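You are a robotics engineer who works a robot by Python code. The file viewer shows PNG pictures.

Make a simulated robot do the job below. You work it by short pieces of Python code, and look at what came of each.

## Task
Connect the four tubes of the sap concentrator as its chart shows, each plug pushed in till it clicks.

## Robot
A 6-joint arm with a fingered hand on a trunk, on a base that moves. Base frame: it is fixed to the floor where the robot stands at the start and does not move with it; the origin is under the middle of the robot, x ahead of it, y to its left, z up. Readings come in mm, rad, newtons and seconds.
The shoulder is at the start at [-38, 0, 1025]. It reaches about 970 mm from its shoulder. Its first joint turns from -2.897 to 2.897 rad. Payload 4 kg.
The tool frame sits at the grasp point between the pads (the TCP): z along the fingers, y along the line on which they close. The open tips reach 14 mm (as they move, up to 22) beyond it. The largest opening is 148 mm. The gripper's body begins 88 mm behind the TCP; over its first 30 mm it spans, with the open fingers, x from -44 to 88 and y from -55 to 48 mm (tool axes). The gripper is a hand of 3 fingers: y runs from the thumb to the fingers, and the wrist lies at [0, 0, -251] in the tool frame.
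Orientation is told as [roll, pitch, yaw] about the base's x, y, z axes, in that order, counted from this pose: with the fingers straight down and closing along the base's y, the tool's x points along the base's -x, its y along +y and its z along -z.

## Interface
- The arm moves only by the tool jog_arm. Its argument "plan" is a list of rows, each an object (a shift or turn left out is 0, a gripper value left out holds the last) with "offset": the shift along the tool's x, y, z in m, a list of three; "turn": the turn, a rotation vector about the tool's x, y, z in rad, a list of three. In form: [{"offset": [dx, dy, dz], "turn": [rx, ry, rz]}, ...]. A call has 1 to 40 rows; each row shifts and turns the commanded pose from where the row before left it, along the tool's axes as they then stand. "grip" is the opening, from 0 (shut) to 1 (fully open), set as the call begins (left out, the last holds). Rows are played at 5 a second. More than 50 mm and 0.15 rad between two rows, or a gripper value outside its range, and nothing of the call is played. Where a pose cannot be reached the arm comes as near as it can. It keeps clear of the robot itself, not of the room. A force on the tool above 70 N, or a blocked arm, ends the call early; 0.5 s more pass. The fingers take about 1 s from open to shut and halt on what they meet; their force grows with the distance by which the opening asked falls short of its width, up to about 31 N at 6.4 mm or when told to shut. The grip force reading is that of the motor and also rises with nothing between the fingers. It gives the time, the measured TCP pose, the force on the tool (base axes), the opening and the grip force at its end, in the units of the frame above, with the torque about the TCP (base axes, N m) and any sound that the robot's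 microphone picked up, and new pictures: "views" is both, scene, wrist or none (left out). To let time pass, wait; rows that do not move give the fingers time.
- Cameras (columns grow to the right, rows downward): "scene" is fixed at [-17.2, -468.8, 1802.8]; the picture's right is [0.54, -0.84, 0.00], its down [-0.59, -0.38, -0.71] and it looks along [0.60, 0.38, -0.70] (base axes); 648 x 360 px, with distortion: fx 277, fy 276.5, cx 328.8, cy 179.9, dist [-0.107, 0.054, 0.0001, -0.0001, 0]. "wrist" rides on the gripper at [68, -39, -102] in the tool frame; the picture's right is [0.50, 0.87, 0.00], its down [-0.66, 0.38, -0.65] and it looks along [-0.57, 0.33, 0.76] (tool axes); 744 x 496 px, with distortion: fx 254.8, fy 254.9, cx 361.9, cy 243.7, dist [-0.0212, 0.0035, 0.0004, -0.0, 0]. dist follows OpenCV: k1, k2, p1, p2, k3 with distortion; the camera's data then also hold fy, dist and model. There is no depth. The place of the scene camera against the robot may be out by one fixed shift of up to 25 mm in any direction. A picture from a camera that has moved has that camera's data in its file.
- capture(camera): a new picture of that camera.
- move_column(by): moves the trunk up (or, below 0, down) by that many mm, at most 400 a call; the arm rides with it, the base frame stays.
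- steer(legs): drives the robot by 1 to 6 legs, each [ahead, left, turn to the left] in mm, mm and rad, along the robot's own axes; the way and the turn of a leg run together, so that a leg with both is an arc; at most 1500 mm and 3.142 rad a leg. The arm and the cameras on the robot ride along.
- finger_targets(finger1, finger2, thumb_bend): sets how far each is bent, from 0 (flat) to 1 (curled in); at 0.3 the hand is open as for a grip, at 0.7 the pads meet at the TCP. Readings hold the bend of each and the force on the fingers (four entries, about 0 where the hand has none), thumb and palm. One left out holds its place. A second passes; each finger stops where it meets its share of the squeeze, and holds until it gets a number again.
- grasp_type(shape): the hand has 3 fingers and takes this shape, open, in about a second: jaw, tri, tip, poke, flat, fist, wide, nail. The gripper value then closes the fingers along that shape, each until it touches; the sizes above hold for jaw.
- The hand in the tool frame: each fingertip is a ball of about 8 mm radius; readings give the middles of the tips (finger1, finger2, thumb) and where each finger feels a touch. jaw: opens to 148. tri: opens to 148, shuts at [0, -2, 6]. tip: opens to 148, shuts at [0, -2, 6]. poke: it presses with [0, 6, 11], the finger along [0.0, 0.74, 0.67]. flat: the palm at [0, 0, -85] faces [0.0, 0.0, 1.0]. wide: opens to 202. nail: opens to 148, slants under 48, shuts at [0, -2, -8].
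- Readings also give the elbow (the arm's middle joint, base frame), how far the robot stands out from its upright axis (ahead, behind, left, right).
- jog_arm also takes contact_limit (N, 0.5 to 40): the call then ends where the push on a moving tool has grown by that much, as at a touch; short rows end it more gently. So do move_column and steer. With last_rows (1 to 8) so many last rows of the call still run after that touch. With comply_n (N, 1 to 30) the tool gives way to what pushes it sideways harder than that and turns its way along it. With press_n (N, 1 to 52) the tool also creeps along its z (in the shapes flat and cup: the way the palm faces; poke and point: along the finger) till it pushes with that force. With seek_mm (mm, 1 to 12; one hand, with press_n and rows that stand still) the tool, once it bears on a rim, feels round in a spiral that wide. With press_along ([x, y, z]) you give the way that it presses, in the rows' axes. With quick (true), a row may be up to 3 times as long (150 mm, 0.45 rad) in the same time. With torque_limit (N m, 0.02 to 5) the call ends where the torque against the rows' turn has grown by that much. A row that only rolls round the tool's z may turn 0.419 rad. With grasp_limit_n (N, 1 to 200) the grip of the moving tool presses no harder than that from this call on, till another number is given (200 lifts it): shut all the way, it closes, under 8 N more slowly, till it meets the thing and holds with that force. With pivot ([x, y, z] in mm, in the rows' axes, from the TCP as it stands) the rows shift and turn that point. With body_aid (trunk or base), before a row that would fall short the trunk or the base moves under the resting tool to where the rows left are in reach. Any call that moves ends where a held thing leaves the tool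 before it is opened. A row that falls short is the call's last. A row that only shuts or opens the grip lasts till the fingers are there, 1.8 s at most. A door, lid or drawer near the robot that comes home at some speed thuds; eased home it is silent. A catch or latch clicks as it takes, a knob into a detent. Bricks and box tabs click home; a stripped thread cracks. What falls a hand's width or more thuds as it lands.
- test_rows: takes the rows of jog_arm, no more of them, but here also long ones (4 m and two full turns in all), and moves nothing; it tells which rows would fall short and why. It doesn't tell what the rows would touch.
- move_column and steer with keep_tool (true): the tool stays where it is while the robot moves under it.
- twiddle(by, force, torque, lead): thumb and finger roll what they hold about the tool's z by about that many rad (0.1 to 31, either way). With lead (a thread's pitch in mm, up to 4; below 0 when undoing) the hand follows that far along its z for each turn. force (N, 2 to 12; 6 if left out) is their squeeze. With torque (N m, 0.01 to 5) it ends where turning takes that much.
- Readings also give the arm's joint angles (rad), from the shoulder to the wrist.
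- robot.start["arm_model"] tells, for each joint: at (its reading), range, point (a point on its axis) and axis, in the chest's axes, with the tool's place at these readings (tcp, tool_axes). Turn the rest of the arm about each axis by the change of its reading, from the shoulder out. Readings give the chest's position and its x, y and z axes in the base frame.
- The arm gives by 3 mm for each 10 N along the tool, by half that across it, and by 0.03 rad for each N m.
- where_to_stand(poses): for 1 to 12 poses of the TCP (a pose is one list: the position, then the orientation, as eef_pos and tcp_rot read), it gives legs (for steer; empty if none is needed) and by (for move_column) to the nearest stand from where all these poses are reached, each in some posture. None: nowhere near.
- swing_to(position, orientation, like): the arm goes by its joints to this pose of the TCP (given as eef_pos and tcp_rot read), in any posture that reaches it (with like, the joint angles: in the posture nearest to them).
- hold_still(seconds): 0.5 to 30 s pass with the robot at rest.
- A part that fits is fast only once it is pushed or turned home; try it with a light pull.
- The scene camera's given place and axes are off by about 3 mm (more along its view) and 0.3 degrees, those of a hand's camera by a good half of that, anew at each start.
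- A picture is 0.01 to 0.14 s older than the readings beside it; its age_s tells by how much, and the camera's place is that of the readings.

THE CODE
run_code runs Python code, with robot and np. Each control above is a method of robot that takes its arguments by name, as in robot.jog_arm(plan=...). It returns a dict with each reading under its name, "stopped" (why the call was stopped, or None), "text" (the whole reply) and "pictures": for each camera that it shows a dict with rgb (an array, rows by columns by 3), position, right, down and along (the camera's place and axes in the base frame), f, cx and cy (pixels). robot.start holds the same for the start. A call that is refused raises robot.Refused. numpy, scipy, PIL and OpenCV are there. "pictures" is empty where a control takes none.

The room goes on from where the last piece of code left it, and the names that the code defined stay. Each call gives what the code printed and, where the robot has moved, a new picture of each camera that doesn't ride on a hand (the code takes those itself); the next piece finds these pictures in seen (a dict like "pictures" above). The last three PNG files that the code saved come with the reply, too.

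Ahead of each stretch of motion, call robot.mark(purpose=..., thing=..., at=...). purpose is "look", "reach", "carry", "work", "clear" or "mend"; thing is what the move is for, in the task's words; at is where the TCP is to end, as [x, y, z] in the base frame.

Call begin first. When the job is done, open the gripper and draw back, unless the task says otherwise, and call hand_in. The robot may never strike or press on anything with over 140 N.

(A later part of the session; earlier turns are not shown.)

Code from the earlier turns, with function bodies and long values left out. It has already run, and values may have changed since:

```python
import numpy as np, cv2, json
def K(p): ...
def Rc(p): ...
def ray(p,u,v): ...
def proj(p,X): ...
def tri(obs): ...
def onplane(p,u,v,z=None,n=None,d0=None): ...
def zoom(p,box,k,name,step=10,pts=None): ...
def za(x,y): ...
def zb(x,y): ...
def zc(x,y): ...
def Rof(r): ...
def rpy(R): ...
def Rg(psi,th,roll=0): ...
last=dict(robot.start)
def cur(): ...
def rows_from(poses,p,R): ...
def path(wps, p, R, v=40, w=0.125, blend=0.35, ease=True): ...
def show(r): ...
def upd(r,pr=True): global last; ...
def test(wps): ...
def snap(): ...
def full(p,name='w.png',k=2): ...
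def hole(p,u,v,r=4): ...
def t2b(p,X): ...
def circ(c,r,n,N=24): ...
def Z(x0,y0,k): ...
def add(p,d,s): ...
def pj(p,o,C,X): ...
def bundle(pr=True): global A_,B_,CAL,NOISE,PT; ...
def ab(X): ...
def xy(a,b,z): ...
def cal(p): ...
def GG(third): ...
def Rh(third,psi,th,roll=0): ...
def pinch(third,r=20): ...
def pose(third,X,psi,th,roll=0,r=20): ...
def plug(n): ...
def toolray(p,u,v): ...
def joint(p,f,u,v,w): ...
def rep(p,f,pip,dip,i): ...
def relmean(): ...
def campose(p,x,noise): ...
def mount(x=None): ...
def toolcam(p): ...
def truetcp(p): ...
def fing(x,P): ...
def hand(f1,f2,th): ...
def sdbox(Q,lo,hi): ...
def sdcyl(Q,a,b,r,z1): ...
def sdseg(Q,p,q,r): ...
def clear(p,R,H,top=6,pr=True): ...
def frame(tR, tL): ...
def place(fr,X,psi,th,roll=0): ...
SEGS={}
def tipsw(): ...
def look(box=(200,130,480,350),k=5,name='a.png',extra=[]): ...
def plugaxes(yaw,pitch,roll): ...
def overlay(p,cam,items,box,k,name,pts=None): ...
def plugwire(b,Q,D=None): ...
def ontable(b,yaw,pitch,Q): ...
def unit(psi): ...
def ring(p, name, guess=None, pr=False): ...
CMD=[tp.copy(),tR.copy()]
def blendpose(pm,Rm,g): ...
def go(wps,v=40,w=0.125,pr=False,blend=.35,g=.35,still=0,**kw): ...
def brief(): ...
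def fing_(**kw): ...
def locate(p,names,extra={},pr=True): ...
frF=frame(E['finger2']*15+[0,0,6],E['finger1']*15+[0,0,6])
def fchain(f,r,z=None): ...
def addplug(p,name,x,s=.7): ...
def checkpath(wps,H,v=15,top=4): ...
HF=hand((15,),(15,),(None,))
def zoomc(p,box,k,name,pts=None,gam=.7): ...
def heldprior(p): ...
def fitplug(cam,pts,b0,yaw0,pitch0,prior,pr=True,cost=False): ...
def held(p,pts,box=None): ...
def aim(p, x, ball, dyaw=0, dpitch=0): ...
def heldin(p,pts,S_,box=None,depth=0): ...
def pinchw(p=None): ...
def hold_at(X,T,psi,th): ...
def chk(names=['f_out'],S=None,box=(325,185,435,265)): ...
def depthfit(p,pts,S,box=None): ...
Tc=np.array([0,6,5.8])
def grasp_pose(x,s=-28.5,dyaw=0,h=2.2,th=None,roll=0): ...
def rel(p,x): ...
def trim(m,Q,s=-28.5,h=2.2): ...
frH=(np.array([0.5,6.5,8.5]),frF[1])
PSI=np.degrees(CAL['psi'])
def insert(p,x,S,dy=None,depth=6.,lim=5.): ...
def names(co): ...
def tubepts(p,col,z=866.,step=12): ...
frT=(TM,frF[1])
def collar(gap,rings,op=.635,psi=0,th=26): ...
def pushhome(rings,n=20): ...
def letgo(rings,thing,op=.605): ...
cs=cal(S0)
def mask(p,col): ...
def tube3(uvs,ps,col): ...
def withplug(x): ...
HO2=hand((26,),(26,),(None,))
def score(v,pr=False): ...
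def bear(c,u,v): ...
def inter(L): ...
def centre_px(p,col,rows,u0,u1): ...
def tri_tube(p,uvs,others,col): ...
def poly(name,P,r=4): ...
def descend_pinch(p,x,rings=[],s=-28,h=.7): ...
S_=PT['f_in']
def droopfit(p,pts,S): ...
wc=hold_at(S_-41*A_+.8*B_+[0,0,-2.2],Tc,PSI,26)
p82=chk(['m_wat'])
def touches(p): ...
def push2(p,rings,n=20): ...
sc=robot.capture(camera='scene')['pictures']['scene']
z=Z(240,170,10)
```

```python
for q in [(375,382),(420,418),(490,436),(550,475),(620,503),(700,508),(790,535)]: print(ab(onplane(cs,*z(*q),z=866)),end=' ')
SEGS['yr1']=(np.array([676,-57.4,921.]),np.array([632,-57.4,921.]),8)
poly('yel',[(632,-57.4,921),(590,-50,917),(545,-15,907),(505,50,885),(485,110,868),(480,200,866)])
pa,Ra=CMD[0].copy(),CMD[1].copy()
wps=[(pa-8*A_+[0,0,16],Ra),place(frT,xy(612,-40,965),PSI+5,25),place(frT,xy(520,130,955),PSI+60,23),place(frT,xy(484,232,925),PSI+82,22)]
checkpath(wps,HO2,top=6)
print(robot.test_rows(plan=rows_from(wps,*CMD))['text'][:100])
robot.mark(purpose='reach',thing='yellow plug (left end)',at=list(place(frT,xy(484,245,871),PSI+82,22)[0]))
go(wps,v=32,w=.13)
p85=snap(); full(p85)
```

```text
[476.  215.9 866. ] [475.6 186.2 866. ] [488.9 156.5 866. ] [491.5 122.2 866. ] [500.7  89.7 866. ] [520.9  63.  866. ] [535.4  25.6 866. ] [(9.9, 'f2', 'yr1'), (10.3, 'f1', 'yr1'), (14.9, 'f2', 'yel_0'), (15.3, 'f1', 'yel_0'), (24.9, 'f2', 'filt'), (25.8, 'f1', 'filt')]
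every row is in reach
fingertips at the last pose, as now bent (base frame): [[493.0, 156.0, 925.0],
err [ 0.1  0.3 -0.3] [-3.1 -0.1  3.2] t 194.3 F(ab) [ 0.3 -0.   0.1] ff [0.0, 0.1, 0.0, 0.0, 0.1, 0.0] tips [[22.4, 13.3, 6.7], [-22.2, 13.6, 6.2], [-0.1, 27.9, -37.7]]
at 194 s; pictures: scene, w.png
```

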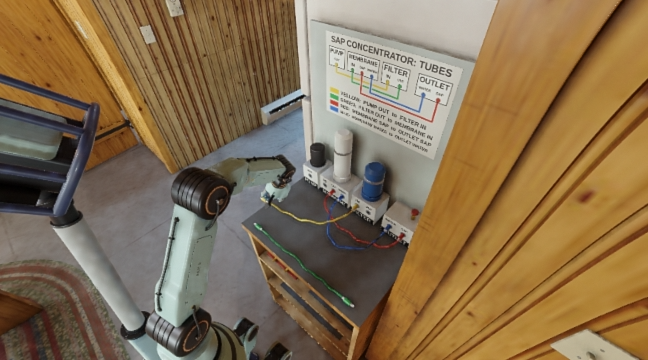

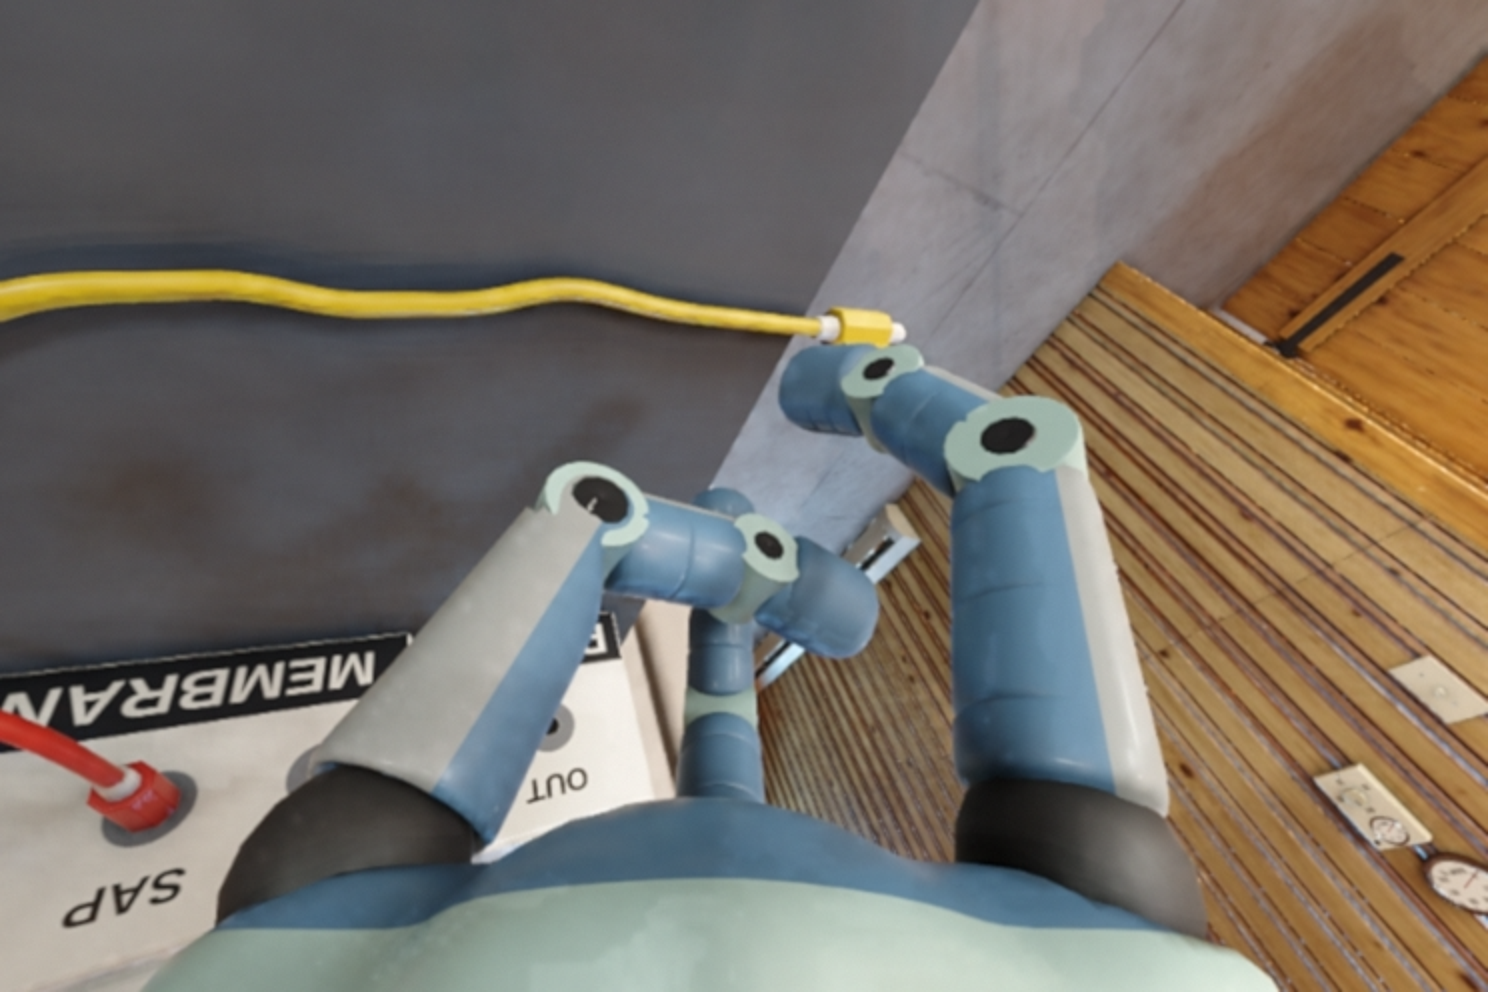

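```python
sc=robot.capture(camera='scene')['pictures']['scene']; zoom(sc,(245,175,305,225),18,'b.png',step=10)
zoomc(p85,(385,135,465,185),16,'a.png')
for n in ('m_sap','pump'): ring(p85,n,pr=True)
locate(p85,['m_sap','pump'])
for uv in [(489,2),(450,75),(400,165),(358,240)]: print(ab(onplane(cal(p85),*uv,z=CAL['zt'])))
```

```text
m_sap n 47 r 11.92 rms 0.04 off [ 0.  -0.4  1.5]
pump n 22 r 11.95 rms 0.03 off [-0.  -0.8  1.4]
loc [-0.5  0.4 -0.9] [0.6 1.2 0.5] res [-0.1 -0.3  0.3 -0.2]
[380.3 273.  862.2]
[414.4 274.1 862.2]
[476.4 274.5 862.2]
[559.1 274.5 862.2]
at 194 s; pictures: b.png, a.png
```

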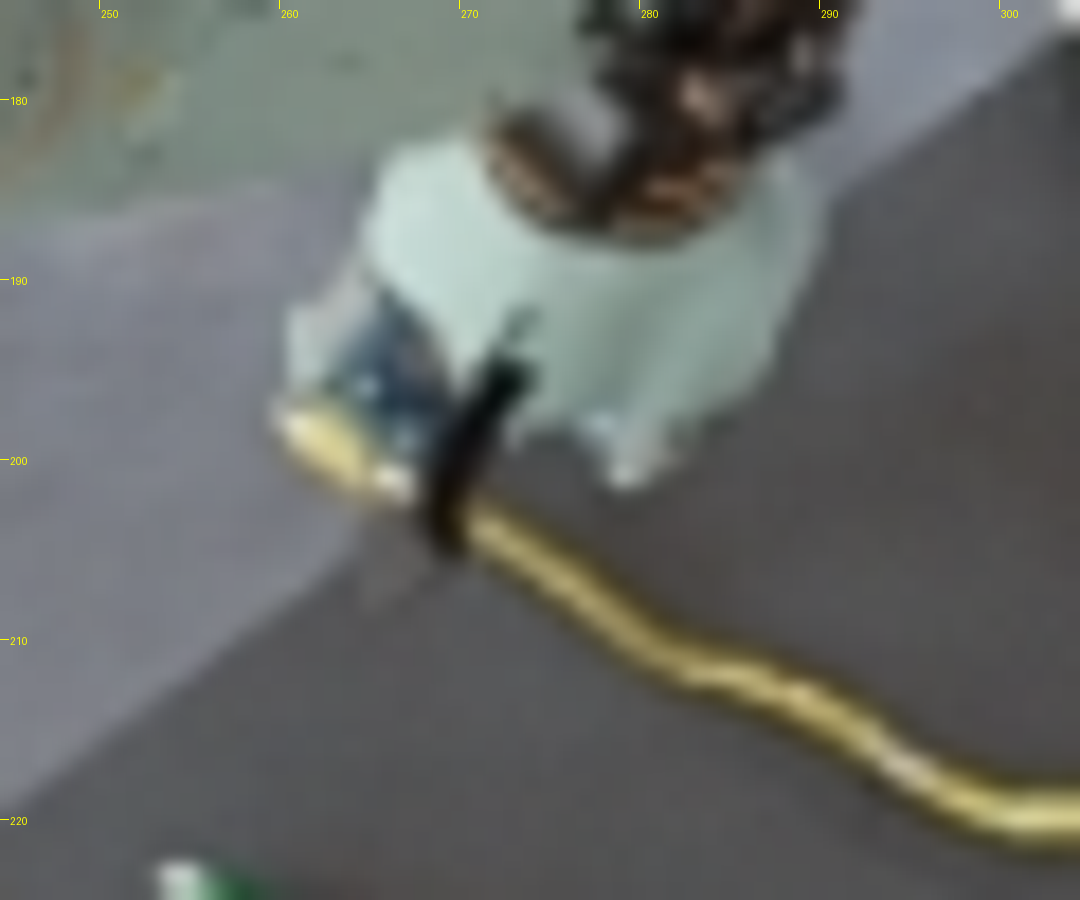

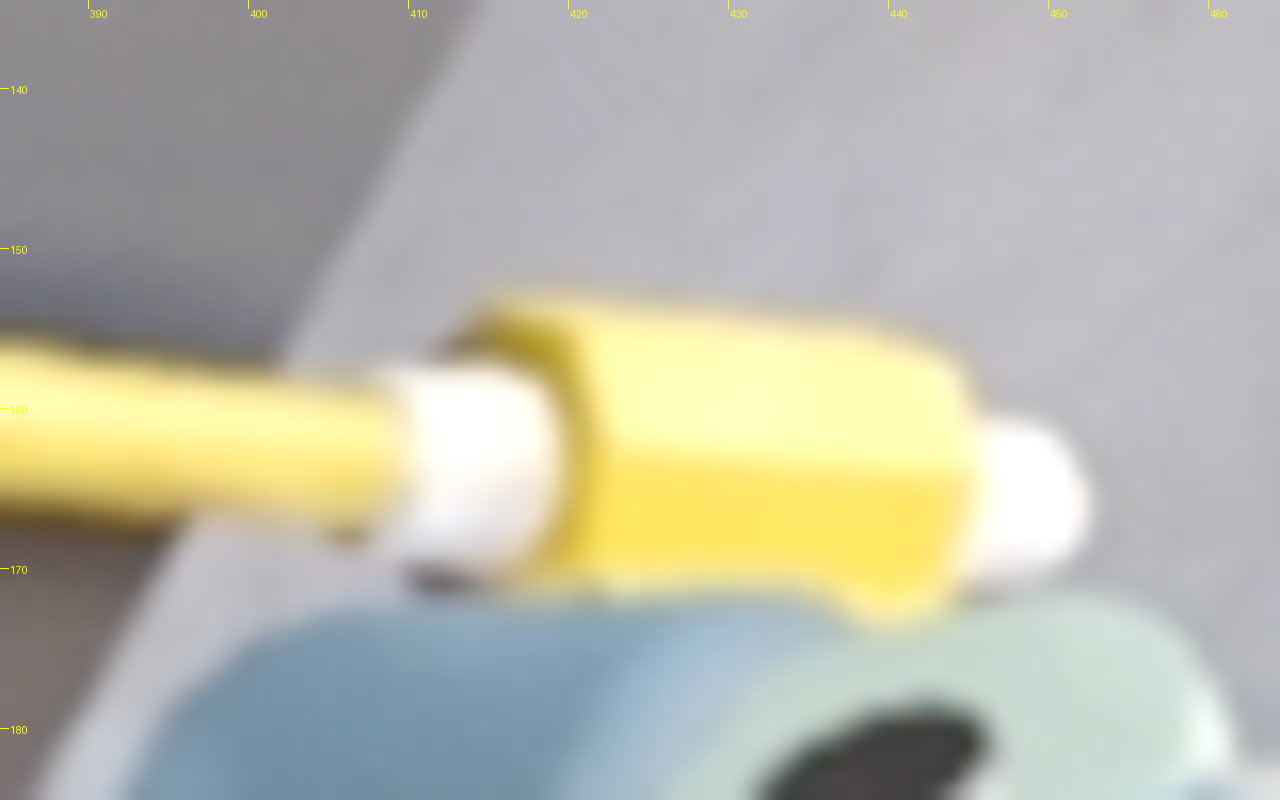

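```python
z=Z(385,135,16)
pts=dict(body=[(570,293),(880,323),(890,628)], col=[(440,362),(450,568)], colfront=[(563,460)], colrear=[(415,460)], ball=[(1020,413),(1092,505),(1030,582)],bodyfront=[(978,470)])
pts={k:[z(*q) for q in v] for k,v in pts.items()}
zs=Z(245,175,18); uvc=np.array(zs(392,480)); uvn=np.array(zs(292,420))
def pri(b,yaw,pitch,Q):
    e=Q[:,0]; t=(274.5-b@B_)/(e@B_); X=b+t*e
    w=proj(cs,[b-41.5*e,b])
    return [(X[2]-866)/1.0,*((w[0]-uvc)/.7),*((w[1]-uvn)/.9)]
xyl=fitplug(cal(p85),pts,xy(475,325,862),PSI+90,-4,pri); print(ab(xyl[:3]),xyl[3]-PSI,xyl[4])
overlay(p85,cal(p85),[(xyl[:3],plugaxes(xyl[3],xyl[4],0))],(385,135,465,185),14,'b.png')
```

```text
fit [515.9 240.2 858.7  84.6  -7.6] res [ 0.1 -0.  -0.9 -0.3 -0.   0.5 -0.3 -0.4  0.2  0.4 -0.5] prior [-1.   0.9 -0.3  0.1 -0.3] sd [0.5 0.9 0.9 0.4 0.5]
[469.5 321.5 858.7] 94.03227459674368 -7.6473727847918935
at 194 s; pictures: b.png
```

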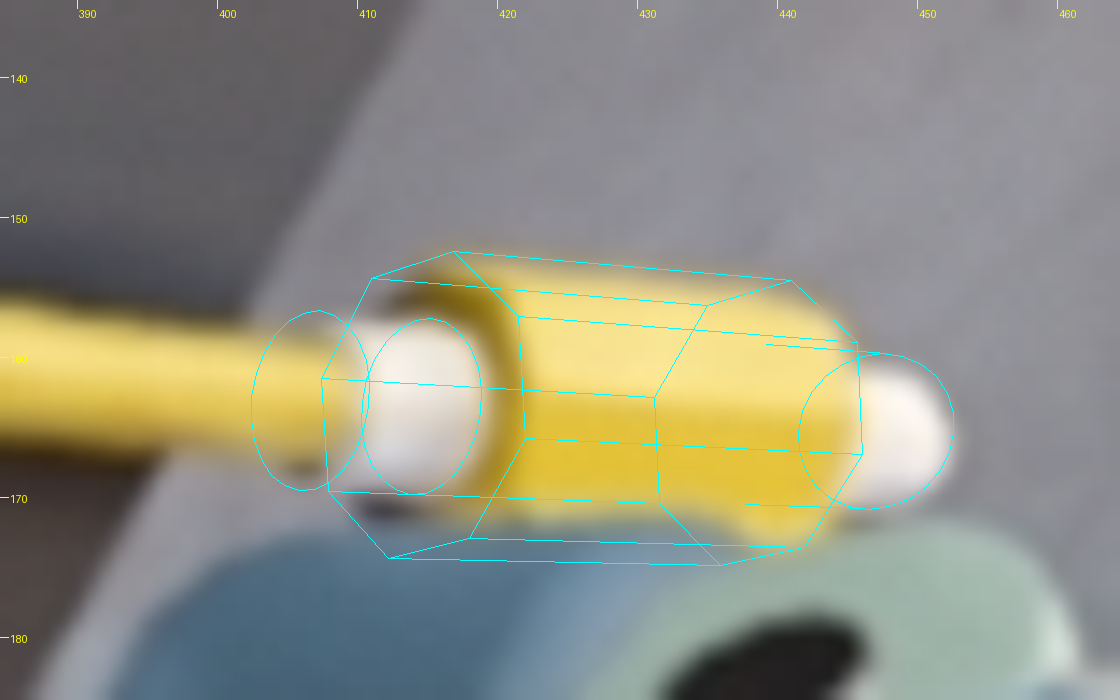

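```python
def air_pose(x,s=-28,h=0,th=22):
    Q=plugaxes(x[3],x[4],0); return place(frF,x[:3]+s*Q[:,0]+h*Q[:,2],x[3],th+x[4])
g_=air_pose(xyl); clear(*g_,HO2,top=4)
robot.mark(purpose='reach',thing='yellow plug (left end)',at=list(g_[0]))
go([(g_[0]+[0,0,22],g_[1])],v=18,w=.1)
p86=snap(); full(p86); zoomc(p86,(310,140,420,230),11,'a.png',pts=proj(cal(p86),[xyl[:3]]))
```

```text
[(-7.9, 'f1', 'table'), (-7.9, 'f2', 'table'), (25.0, 'th', 'table'), (45.5, 'th', 'yel_4')]
err [ 0.6 -0.6 -0.1] [ 1.8  2.8 -1.8] t 195.9 F(ab) [-0.  -0.3 -0.3] ff [0.0, 0.1, 0.0, 0.1, 0.0, 0.0] tips [[22.4, 13.3, 6.7], [-22.2, 13.6, 6.2], [-0.1, 27.9, -37.7]]
at 196 s; pictures: scene, w.png, a.png
```

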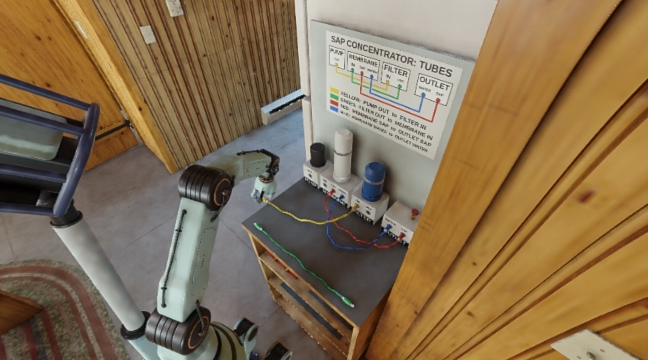

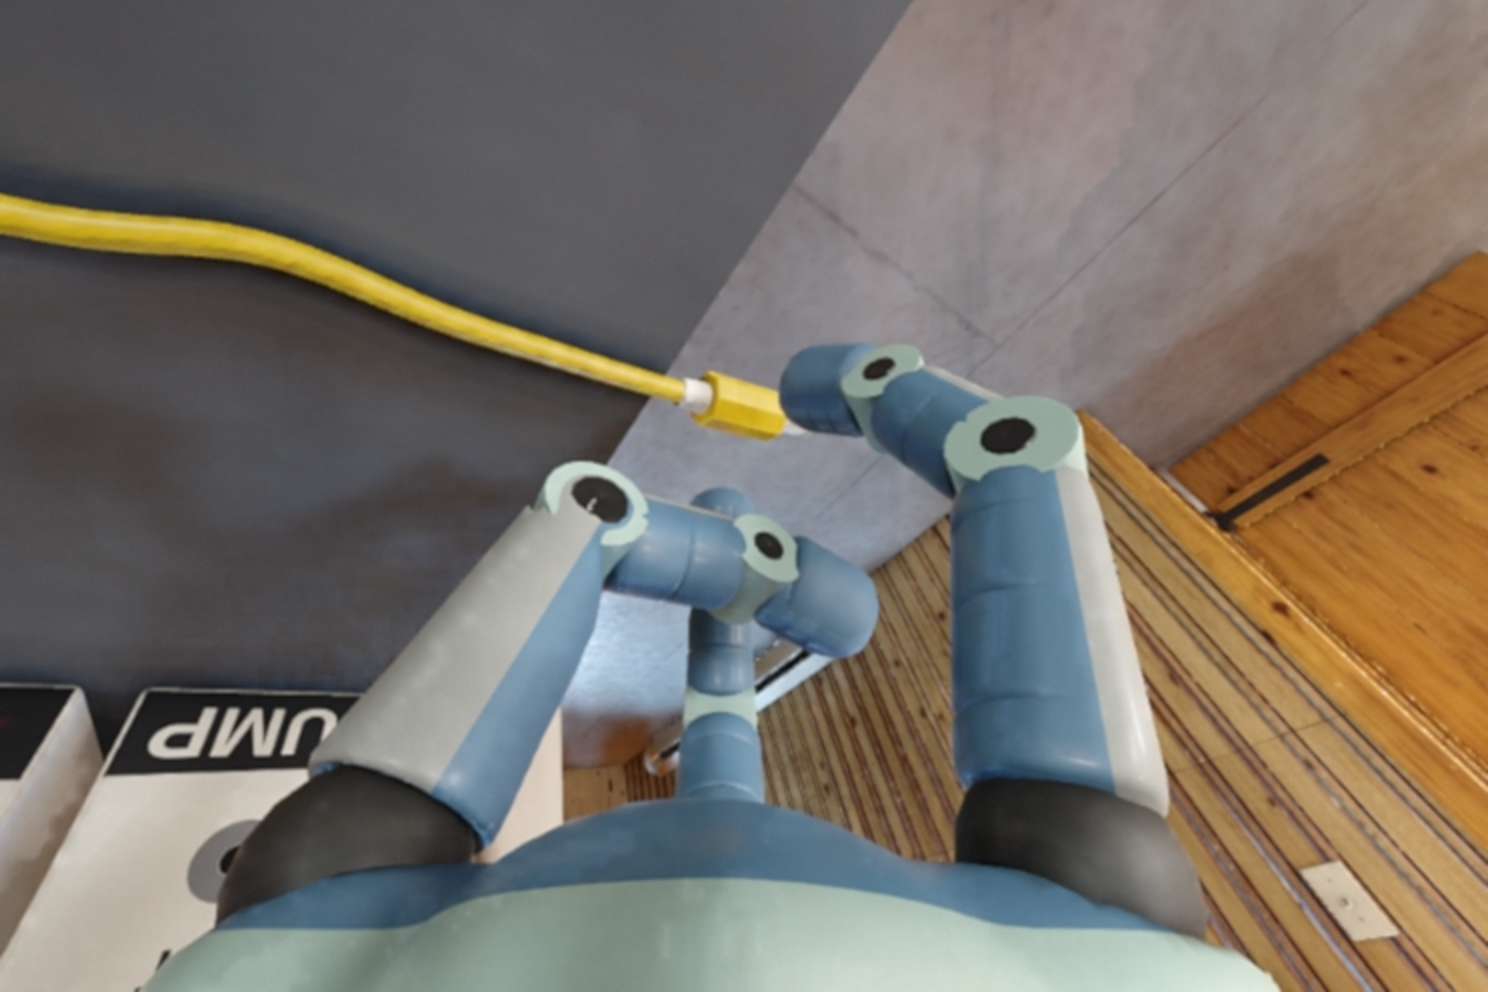

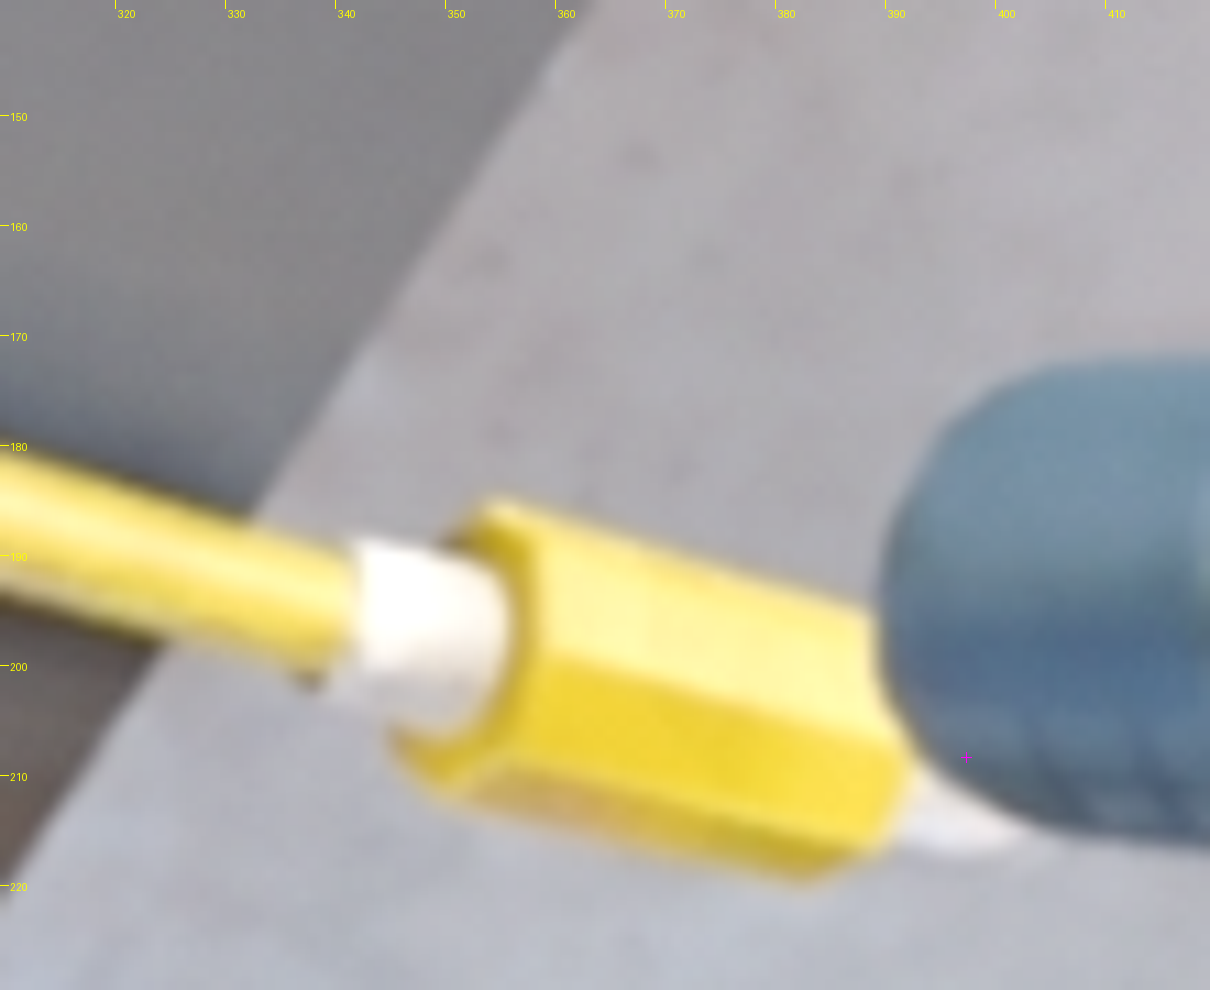

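```python
z=Z(310,140,11)
pts2=dict(body=[(520,500),(860,605),(470,808),(790,884)], col=[(400,542),(380,722)], colfront=[(512,620),(480,715)], colrear=[(358,600)], bodyfront=[(912,780),(885,845)], ball=[(960,855),(1010,840)])
pts2={k:[z(*q) for q in v] for k,v in pts2.items()}
x2=fitplug(cal(p86),pts2,xyl[:3],xyl[3],xyl[4],pri); print(ab(x2[:3]),x2[3]-PSI,x2[4])
overlay(p86,cal(p86),[(x2[:3],plugaxes(x2[3],x2[4],0))],(310,140,420,230),11,'b.png')
def rel3(p,x):
    tp,tR=truetcp(p); Q=plugaxes(x[3],x[4],0); m=(tp+tR@frF[0]-x[:3])@Q
    print('tips',((tp+np.array(last['fingertips'])[:2]@tR.T-x[:3])@Q).round(1).tolist(),'pinch',m,'hand-cmd',ab(tp-CMD[0])); return m,Q
m,Q=rel3(p86,x2); rel3(p86,xyl)
for uv in [(455,2),(400,90),(340,178),(312,220)]: print(ab(onplane(cal(p86),*uv,z=CAL['zt'])))
```

```text
fit [517.3 240.7 859.   83.3  -8.5] res [ 0.2  0.1 -0.1  0.2 -0.3 -0.2  0.4  0.3 -0.4 -0.4  0.1 -0.1  0.1] prior [ 0.2  0.8 -0.7  0.2 -0.6] sd [0.5 0.6 0.7 0.6 0.6]
[470.9 322.2 859. ] 92.72625024099209 -8.513795407411001
tips [[-25.9, 22.8, 21.5], [-24.9, -21.8, 22.1]] pinch [-31.1   0.3  19.9] hand-cmd [ 0.2  0.8 -1.1]
tips [[-24.5, 21.9, 22.4], [-24.5, -22.7, 22.8]] pinch [-30.2  -0.4  20.8] hand-cmd [ 0.2  0.8 -1.1]
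[383.3 274.2 862.2]
[416.1 275.5 862.2]
[465.1 274.7 862.2]
[497.1 274.5 862.2]
at 196 s; pictures: b.png
```

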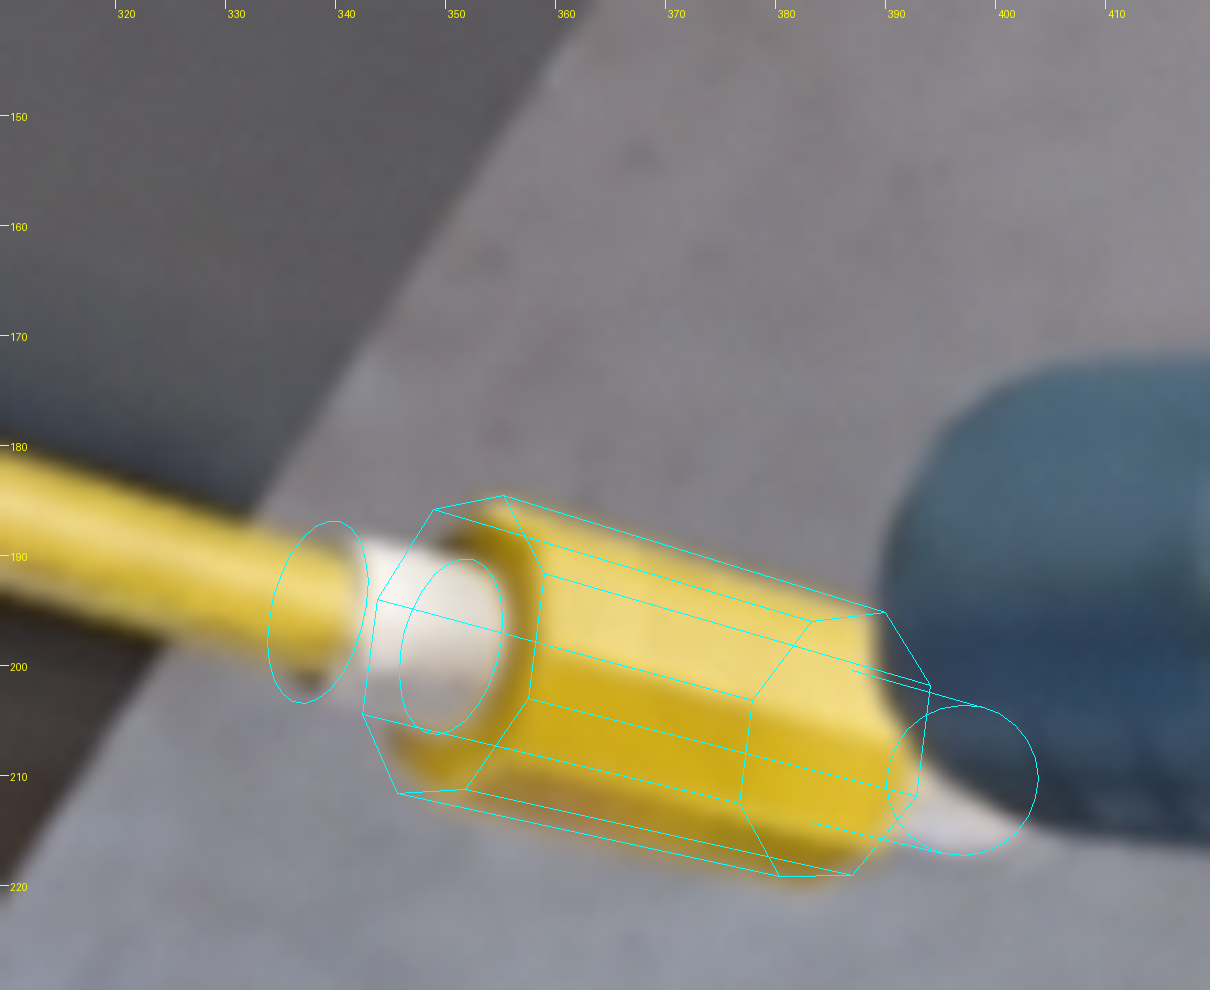

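```python
xyl=x2; d=np.array([-27.5,0,-.3])-m
go([(CMD[0]+Q@d,CMD[1])],v=10,g=0,contact_limit=5)
p87=snap(); m,Q=rel3(p87,xyl); overlay(p87,cal(p87),[(xyl[:3],plugaxes(xyl[3],xyl[4],0))],(310,170,440,280),9,'a.png')
if abs(m[2]+.3)<1.2 and abs(m[1])<2:
    fing_(finger1=.68,finger2=.68)
    p88=snap(); rel3(p88,xyl); overlay(p88,cal(p88),[(xyl[:3],plugaxes(xyl[3],xyl[4],0))],(310,170,440,280),9,'b.png')
```

```text
err [-1.5  0.  -1. ] [ 1.2  1.8 -1.2] t 197.3 F(ab) [-0.2 -0.5 -0.2] ff [0.1, 0.1, 0.0, 0.0, 0.0, 0.0] tips [[22.4, 13.3, 6.7], [-22.2, 13.6, 6.2], [-0.1, 27.9, -37.7]]
tips [[-22.1, 23.8, 1.7], [-21.1, -20.8, 2.4]] pinch [-27.3   1.3   0.1] hand-cmd [-1.1  1.  -0.7]
t 198.6 F(ab) [0.  0.6 0.2] ff [10.7, 11.0, 0.1, 0.1, 0.0, 0.0] tips [[13.2, 4.7, 6.4], [-12.2, 5.5, 6.9], [-0.1, 27.9, -37.7]]
   >> touch: [[7.4, 3.8, 9.5], [-6.8, 3.0, 8.6], -]
   bend [0.66, 0.67, 1.0]
tips [[-29.6, 14.5, -0.9], [-28.1, -10.9, -1.1]] pinch [-26.9   1.3   0.5] hand-cmd [-1.2  1.5 -0.3]
at 199 s; pictures: scene, a.png, b.png
```

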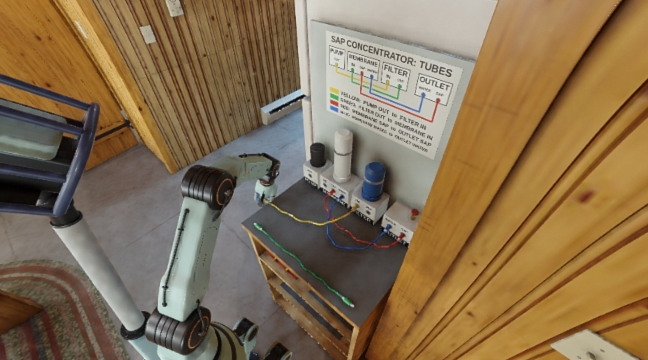

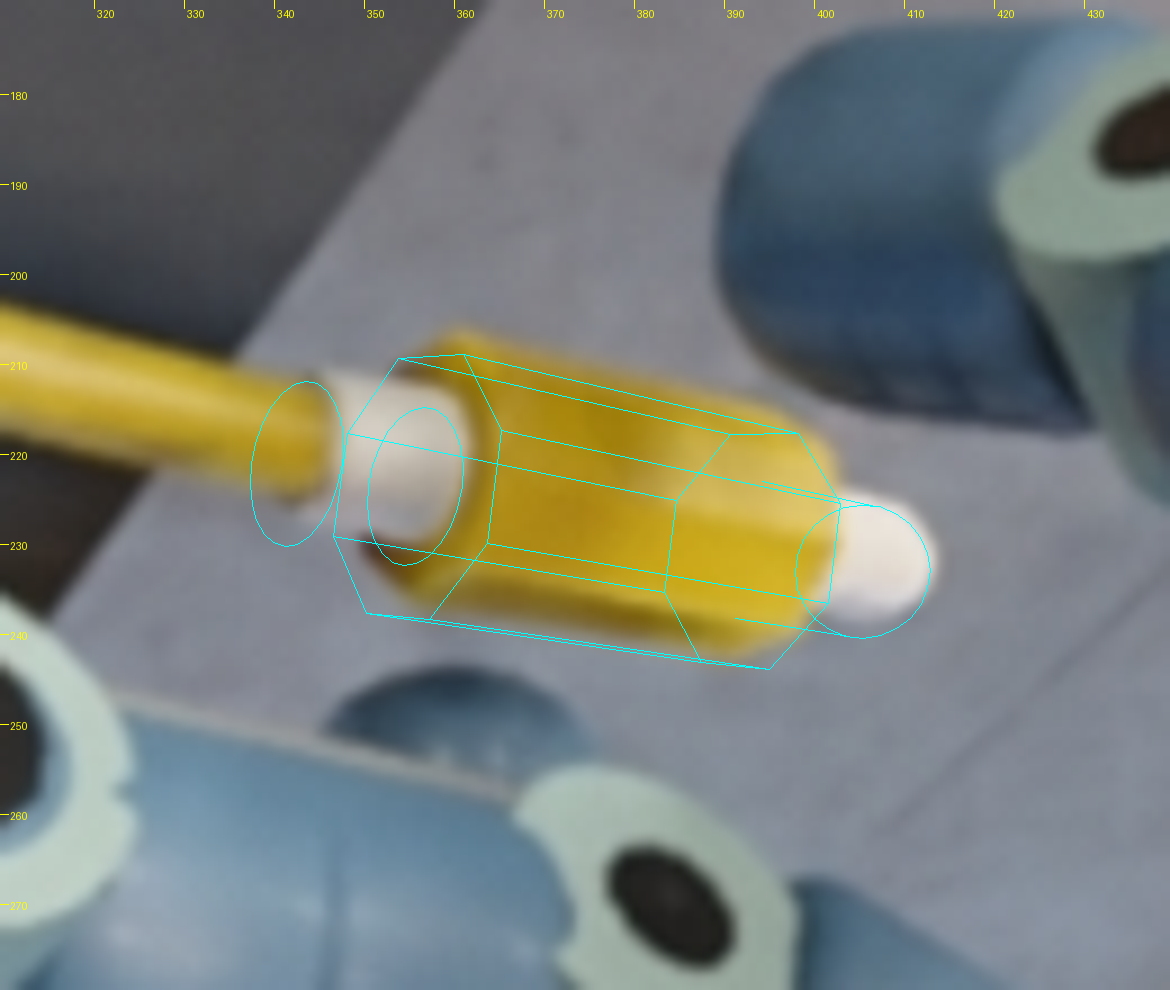

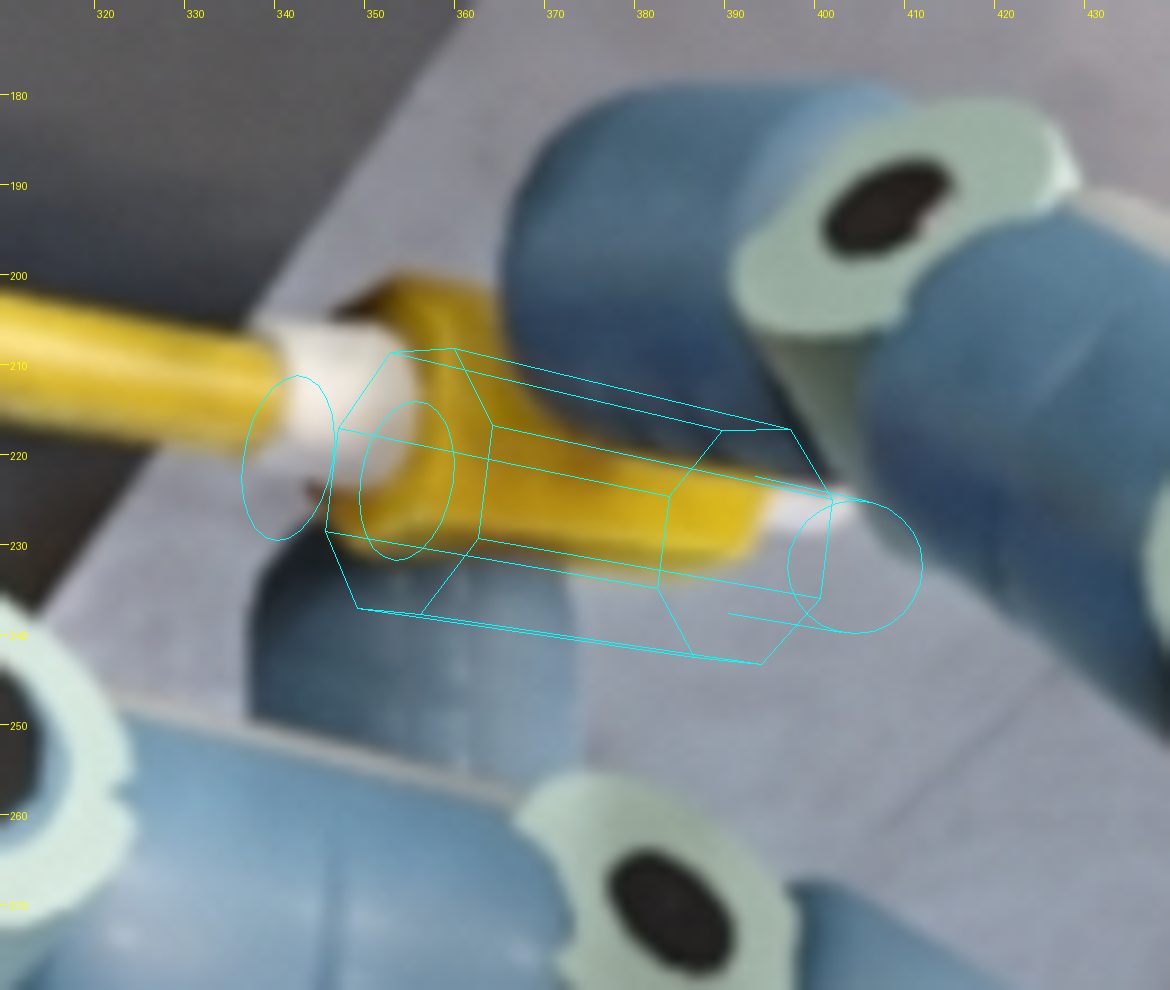

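```python
S_=PT['pump']
pa,Ra=CMD[0].copy(),CMD[1].copy()
wps=[(pa+[0,0,30],Ra),place(frH,xy(510,272,915),PSI+60,20),place(frH,xy(555,238,925),PSI+24,22),place(frH,S_-82*A_+4*B_+[0,0,3],PSI+4,23),place(frH,S_-45*A_+[0,0,2],PSI,23)]
checkpath(wps,HF,top=6)
print(robot.test_rows(plan=rows_from(wps,*CMD))['text'][:100])
robot.mark(purpose='carry',thing='yellow plug (left end) to PUMP OUT',at=list(wps[-1][0]))
go(wps,v=18,w=.115)
p89=snap(); full(p89)
for n in ('m_wat','m_sap','m_in','pump'):
    try: ring(p89,n,pr=True)
    except Exception as e: print(n,'x')
zoomc(p89,(325,185,435,265),12,'a.png',pts=proj(cal(p89),[S_]))
```

```text
[(7.1, 'f1', 'table'), (7.1, 'f2', 'table'), (30.7, 'f1', 'pump'), (30.7, 'f2', 'pump'), (33.8, 'th', 'pump'), (38.2, 'f2', 'memb')]
every row is in reach
fingertips at the last pose, as now bent (base frame): [[657.0, 116.0, 924.0],
err [-1.8  1.6 -0.1] [-4.7 -3.9  1.4] t 203.0 F(ab) [ 0.2 -0.1  0.6] ff [10.2, 10.6, 0.0, 0.0, 0.1, 0.1] tips [[13.4, 5.8, 6.9], [-12.2, 6.9, 6.4], [-0.1, 27.9, -37.7]]
   >> touch: [[8.9, 6.4, 8.8], [-7.2, 5.3, 7.7], -]
m_wat n 15 r 11.87 rms 0.05 off [-0.  -1.4 -0.1]
m_sap n 41 r 11.89 rms 0.12 off [-0.  -1.  -0.2]
m_in x
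pump n 15 r 12.11 rms 0.05 off [ 0.  -0.1 -0.2]
at 203 s; pictures: scene, w.png, a.png
```

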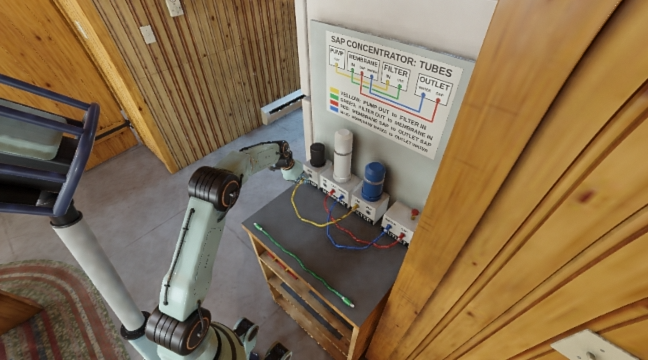

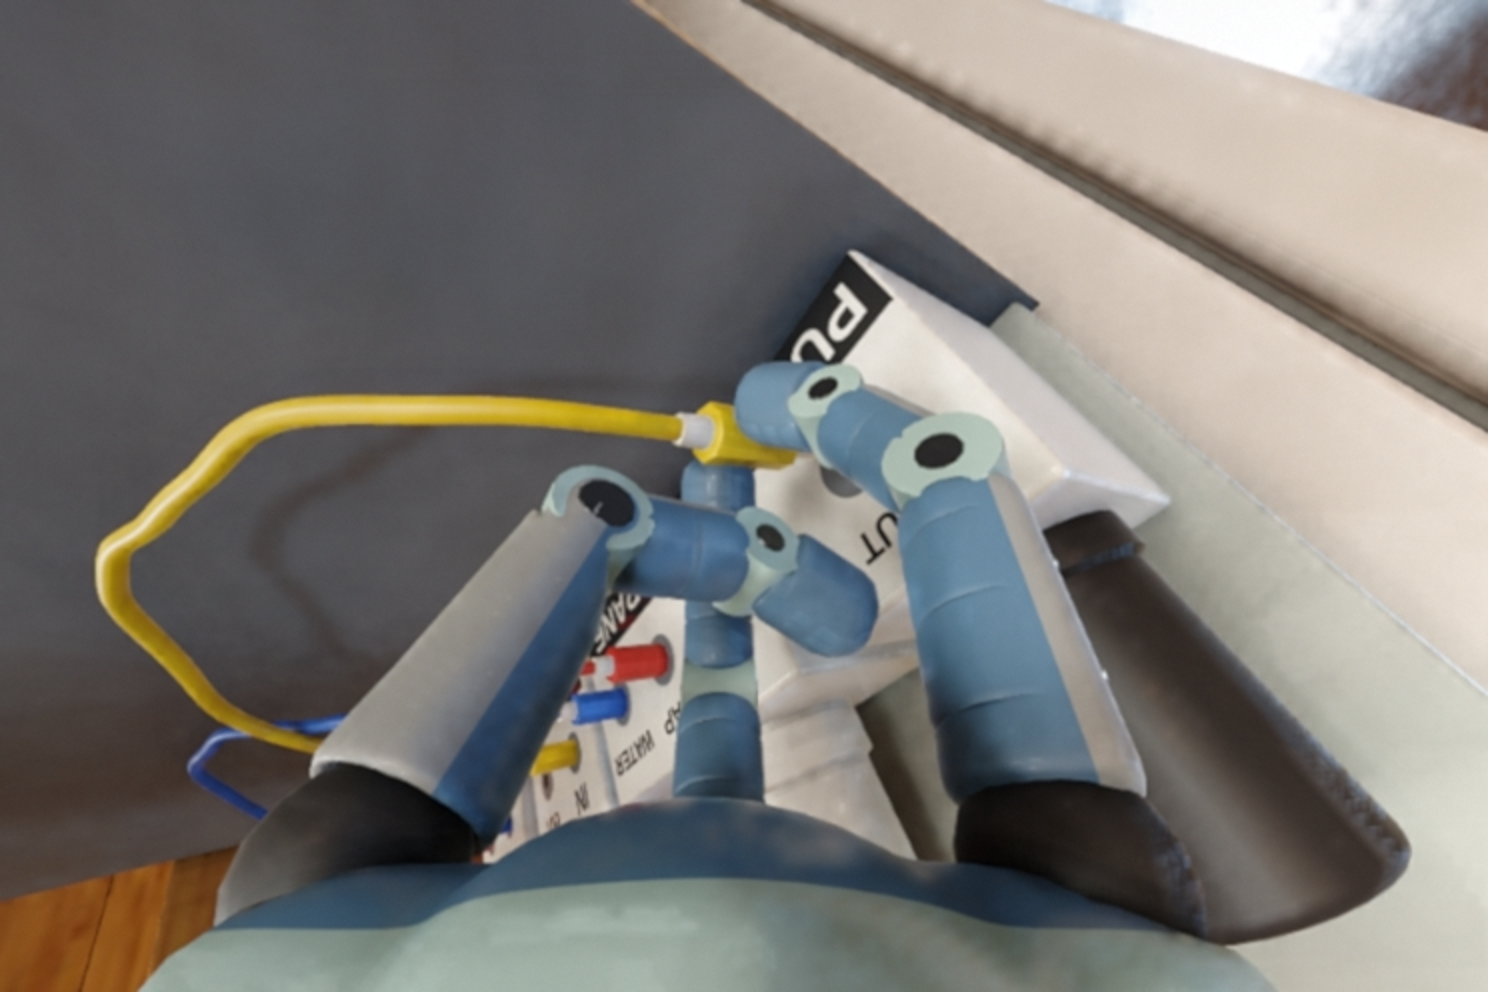

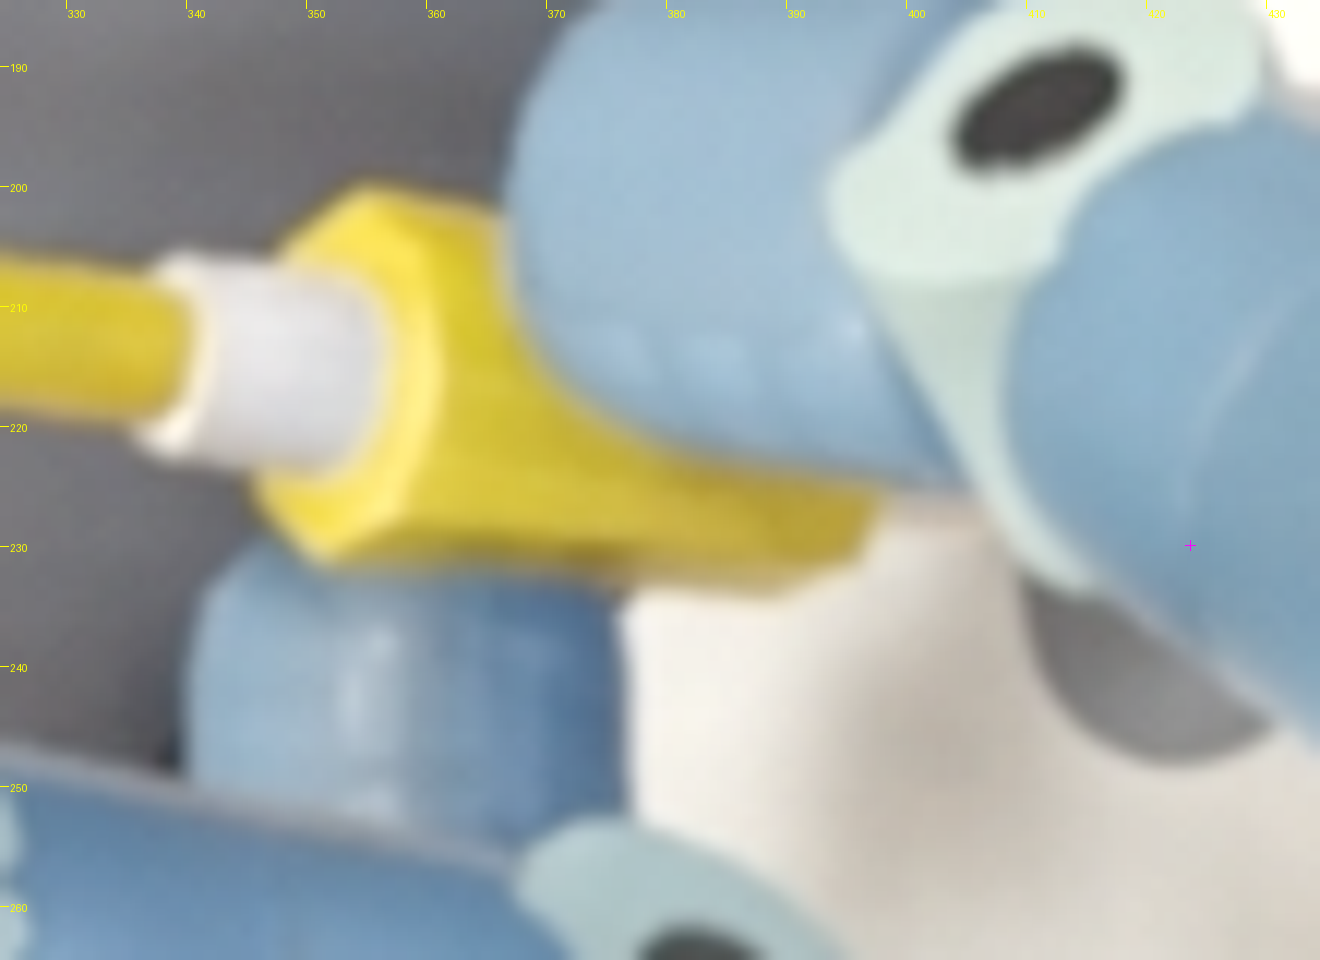

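```python
locate(p89,['pump','m_sap'])
z=Z(325,185,12)
pts=dict(body=[(380,572),(750,600),(440,196)], col=[(240,258),(220,468)], colfront=[(388,360),(355,455)], colrear=[(195,350)], bodyfront=[(880,510),(862,560)])
pts={k:[z(*q) for q in v] for k,v in pts.items()}
xh=held(p89,pts,(325,185,435,265))
print(ab(xh[:3]-S_))
```

```text
loc [ 0.4 -0.1 -0.1] [ 0.3 -0.2  0.4] res [-0.1  0.3  0.3 -0.4]
fit [681.2 102.1 921.6  -6.5  -0.4] res [ 0.2 -0.   0.4 -0.4 -0.4  0.4  0.2 -0.4 -0.3  0.2] prior [-1.1  1.4 -0. ] sd [0.5 0.5 0.4 0.9 0.8]
ball [655.3 212.4 921.6] yaw vs panel 3.0 pitch -0.4 tips in plug frame [[-25.3, 12.2, 2.2], [-25.8, -13.4, 3.2]]
[-21.4   3.2   0.7]
at 203 s; pictures: b.png
```

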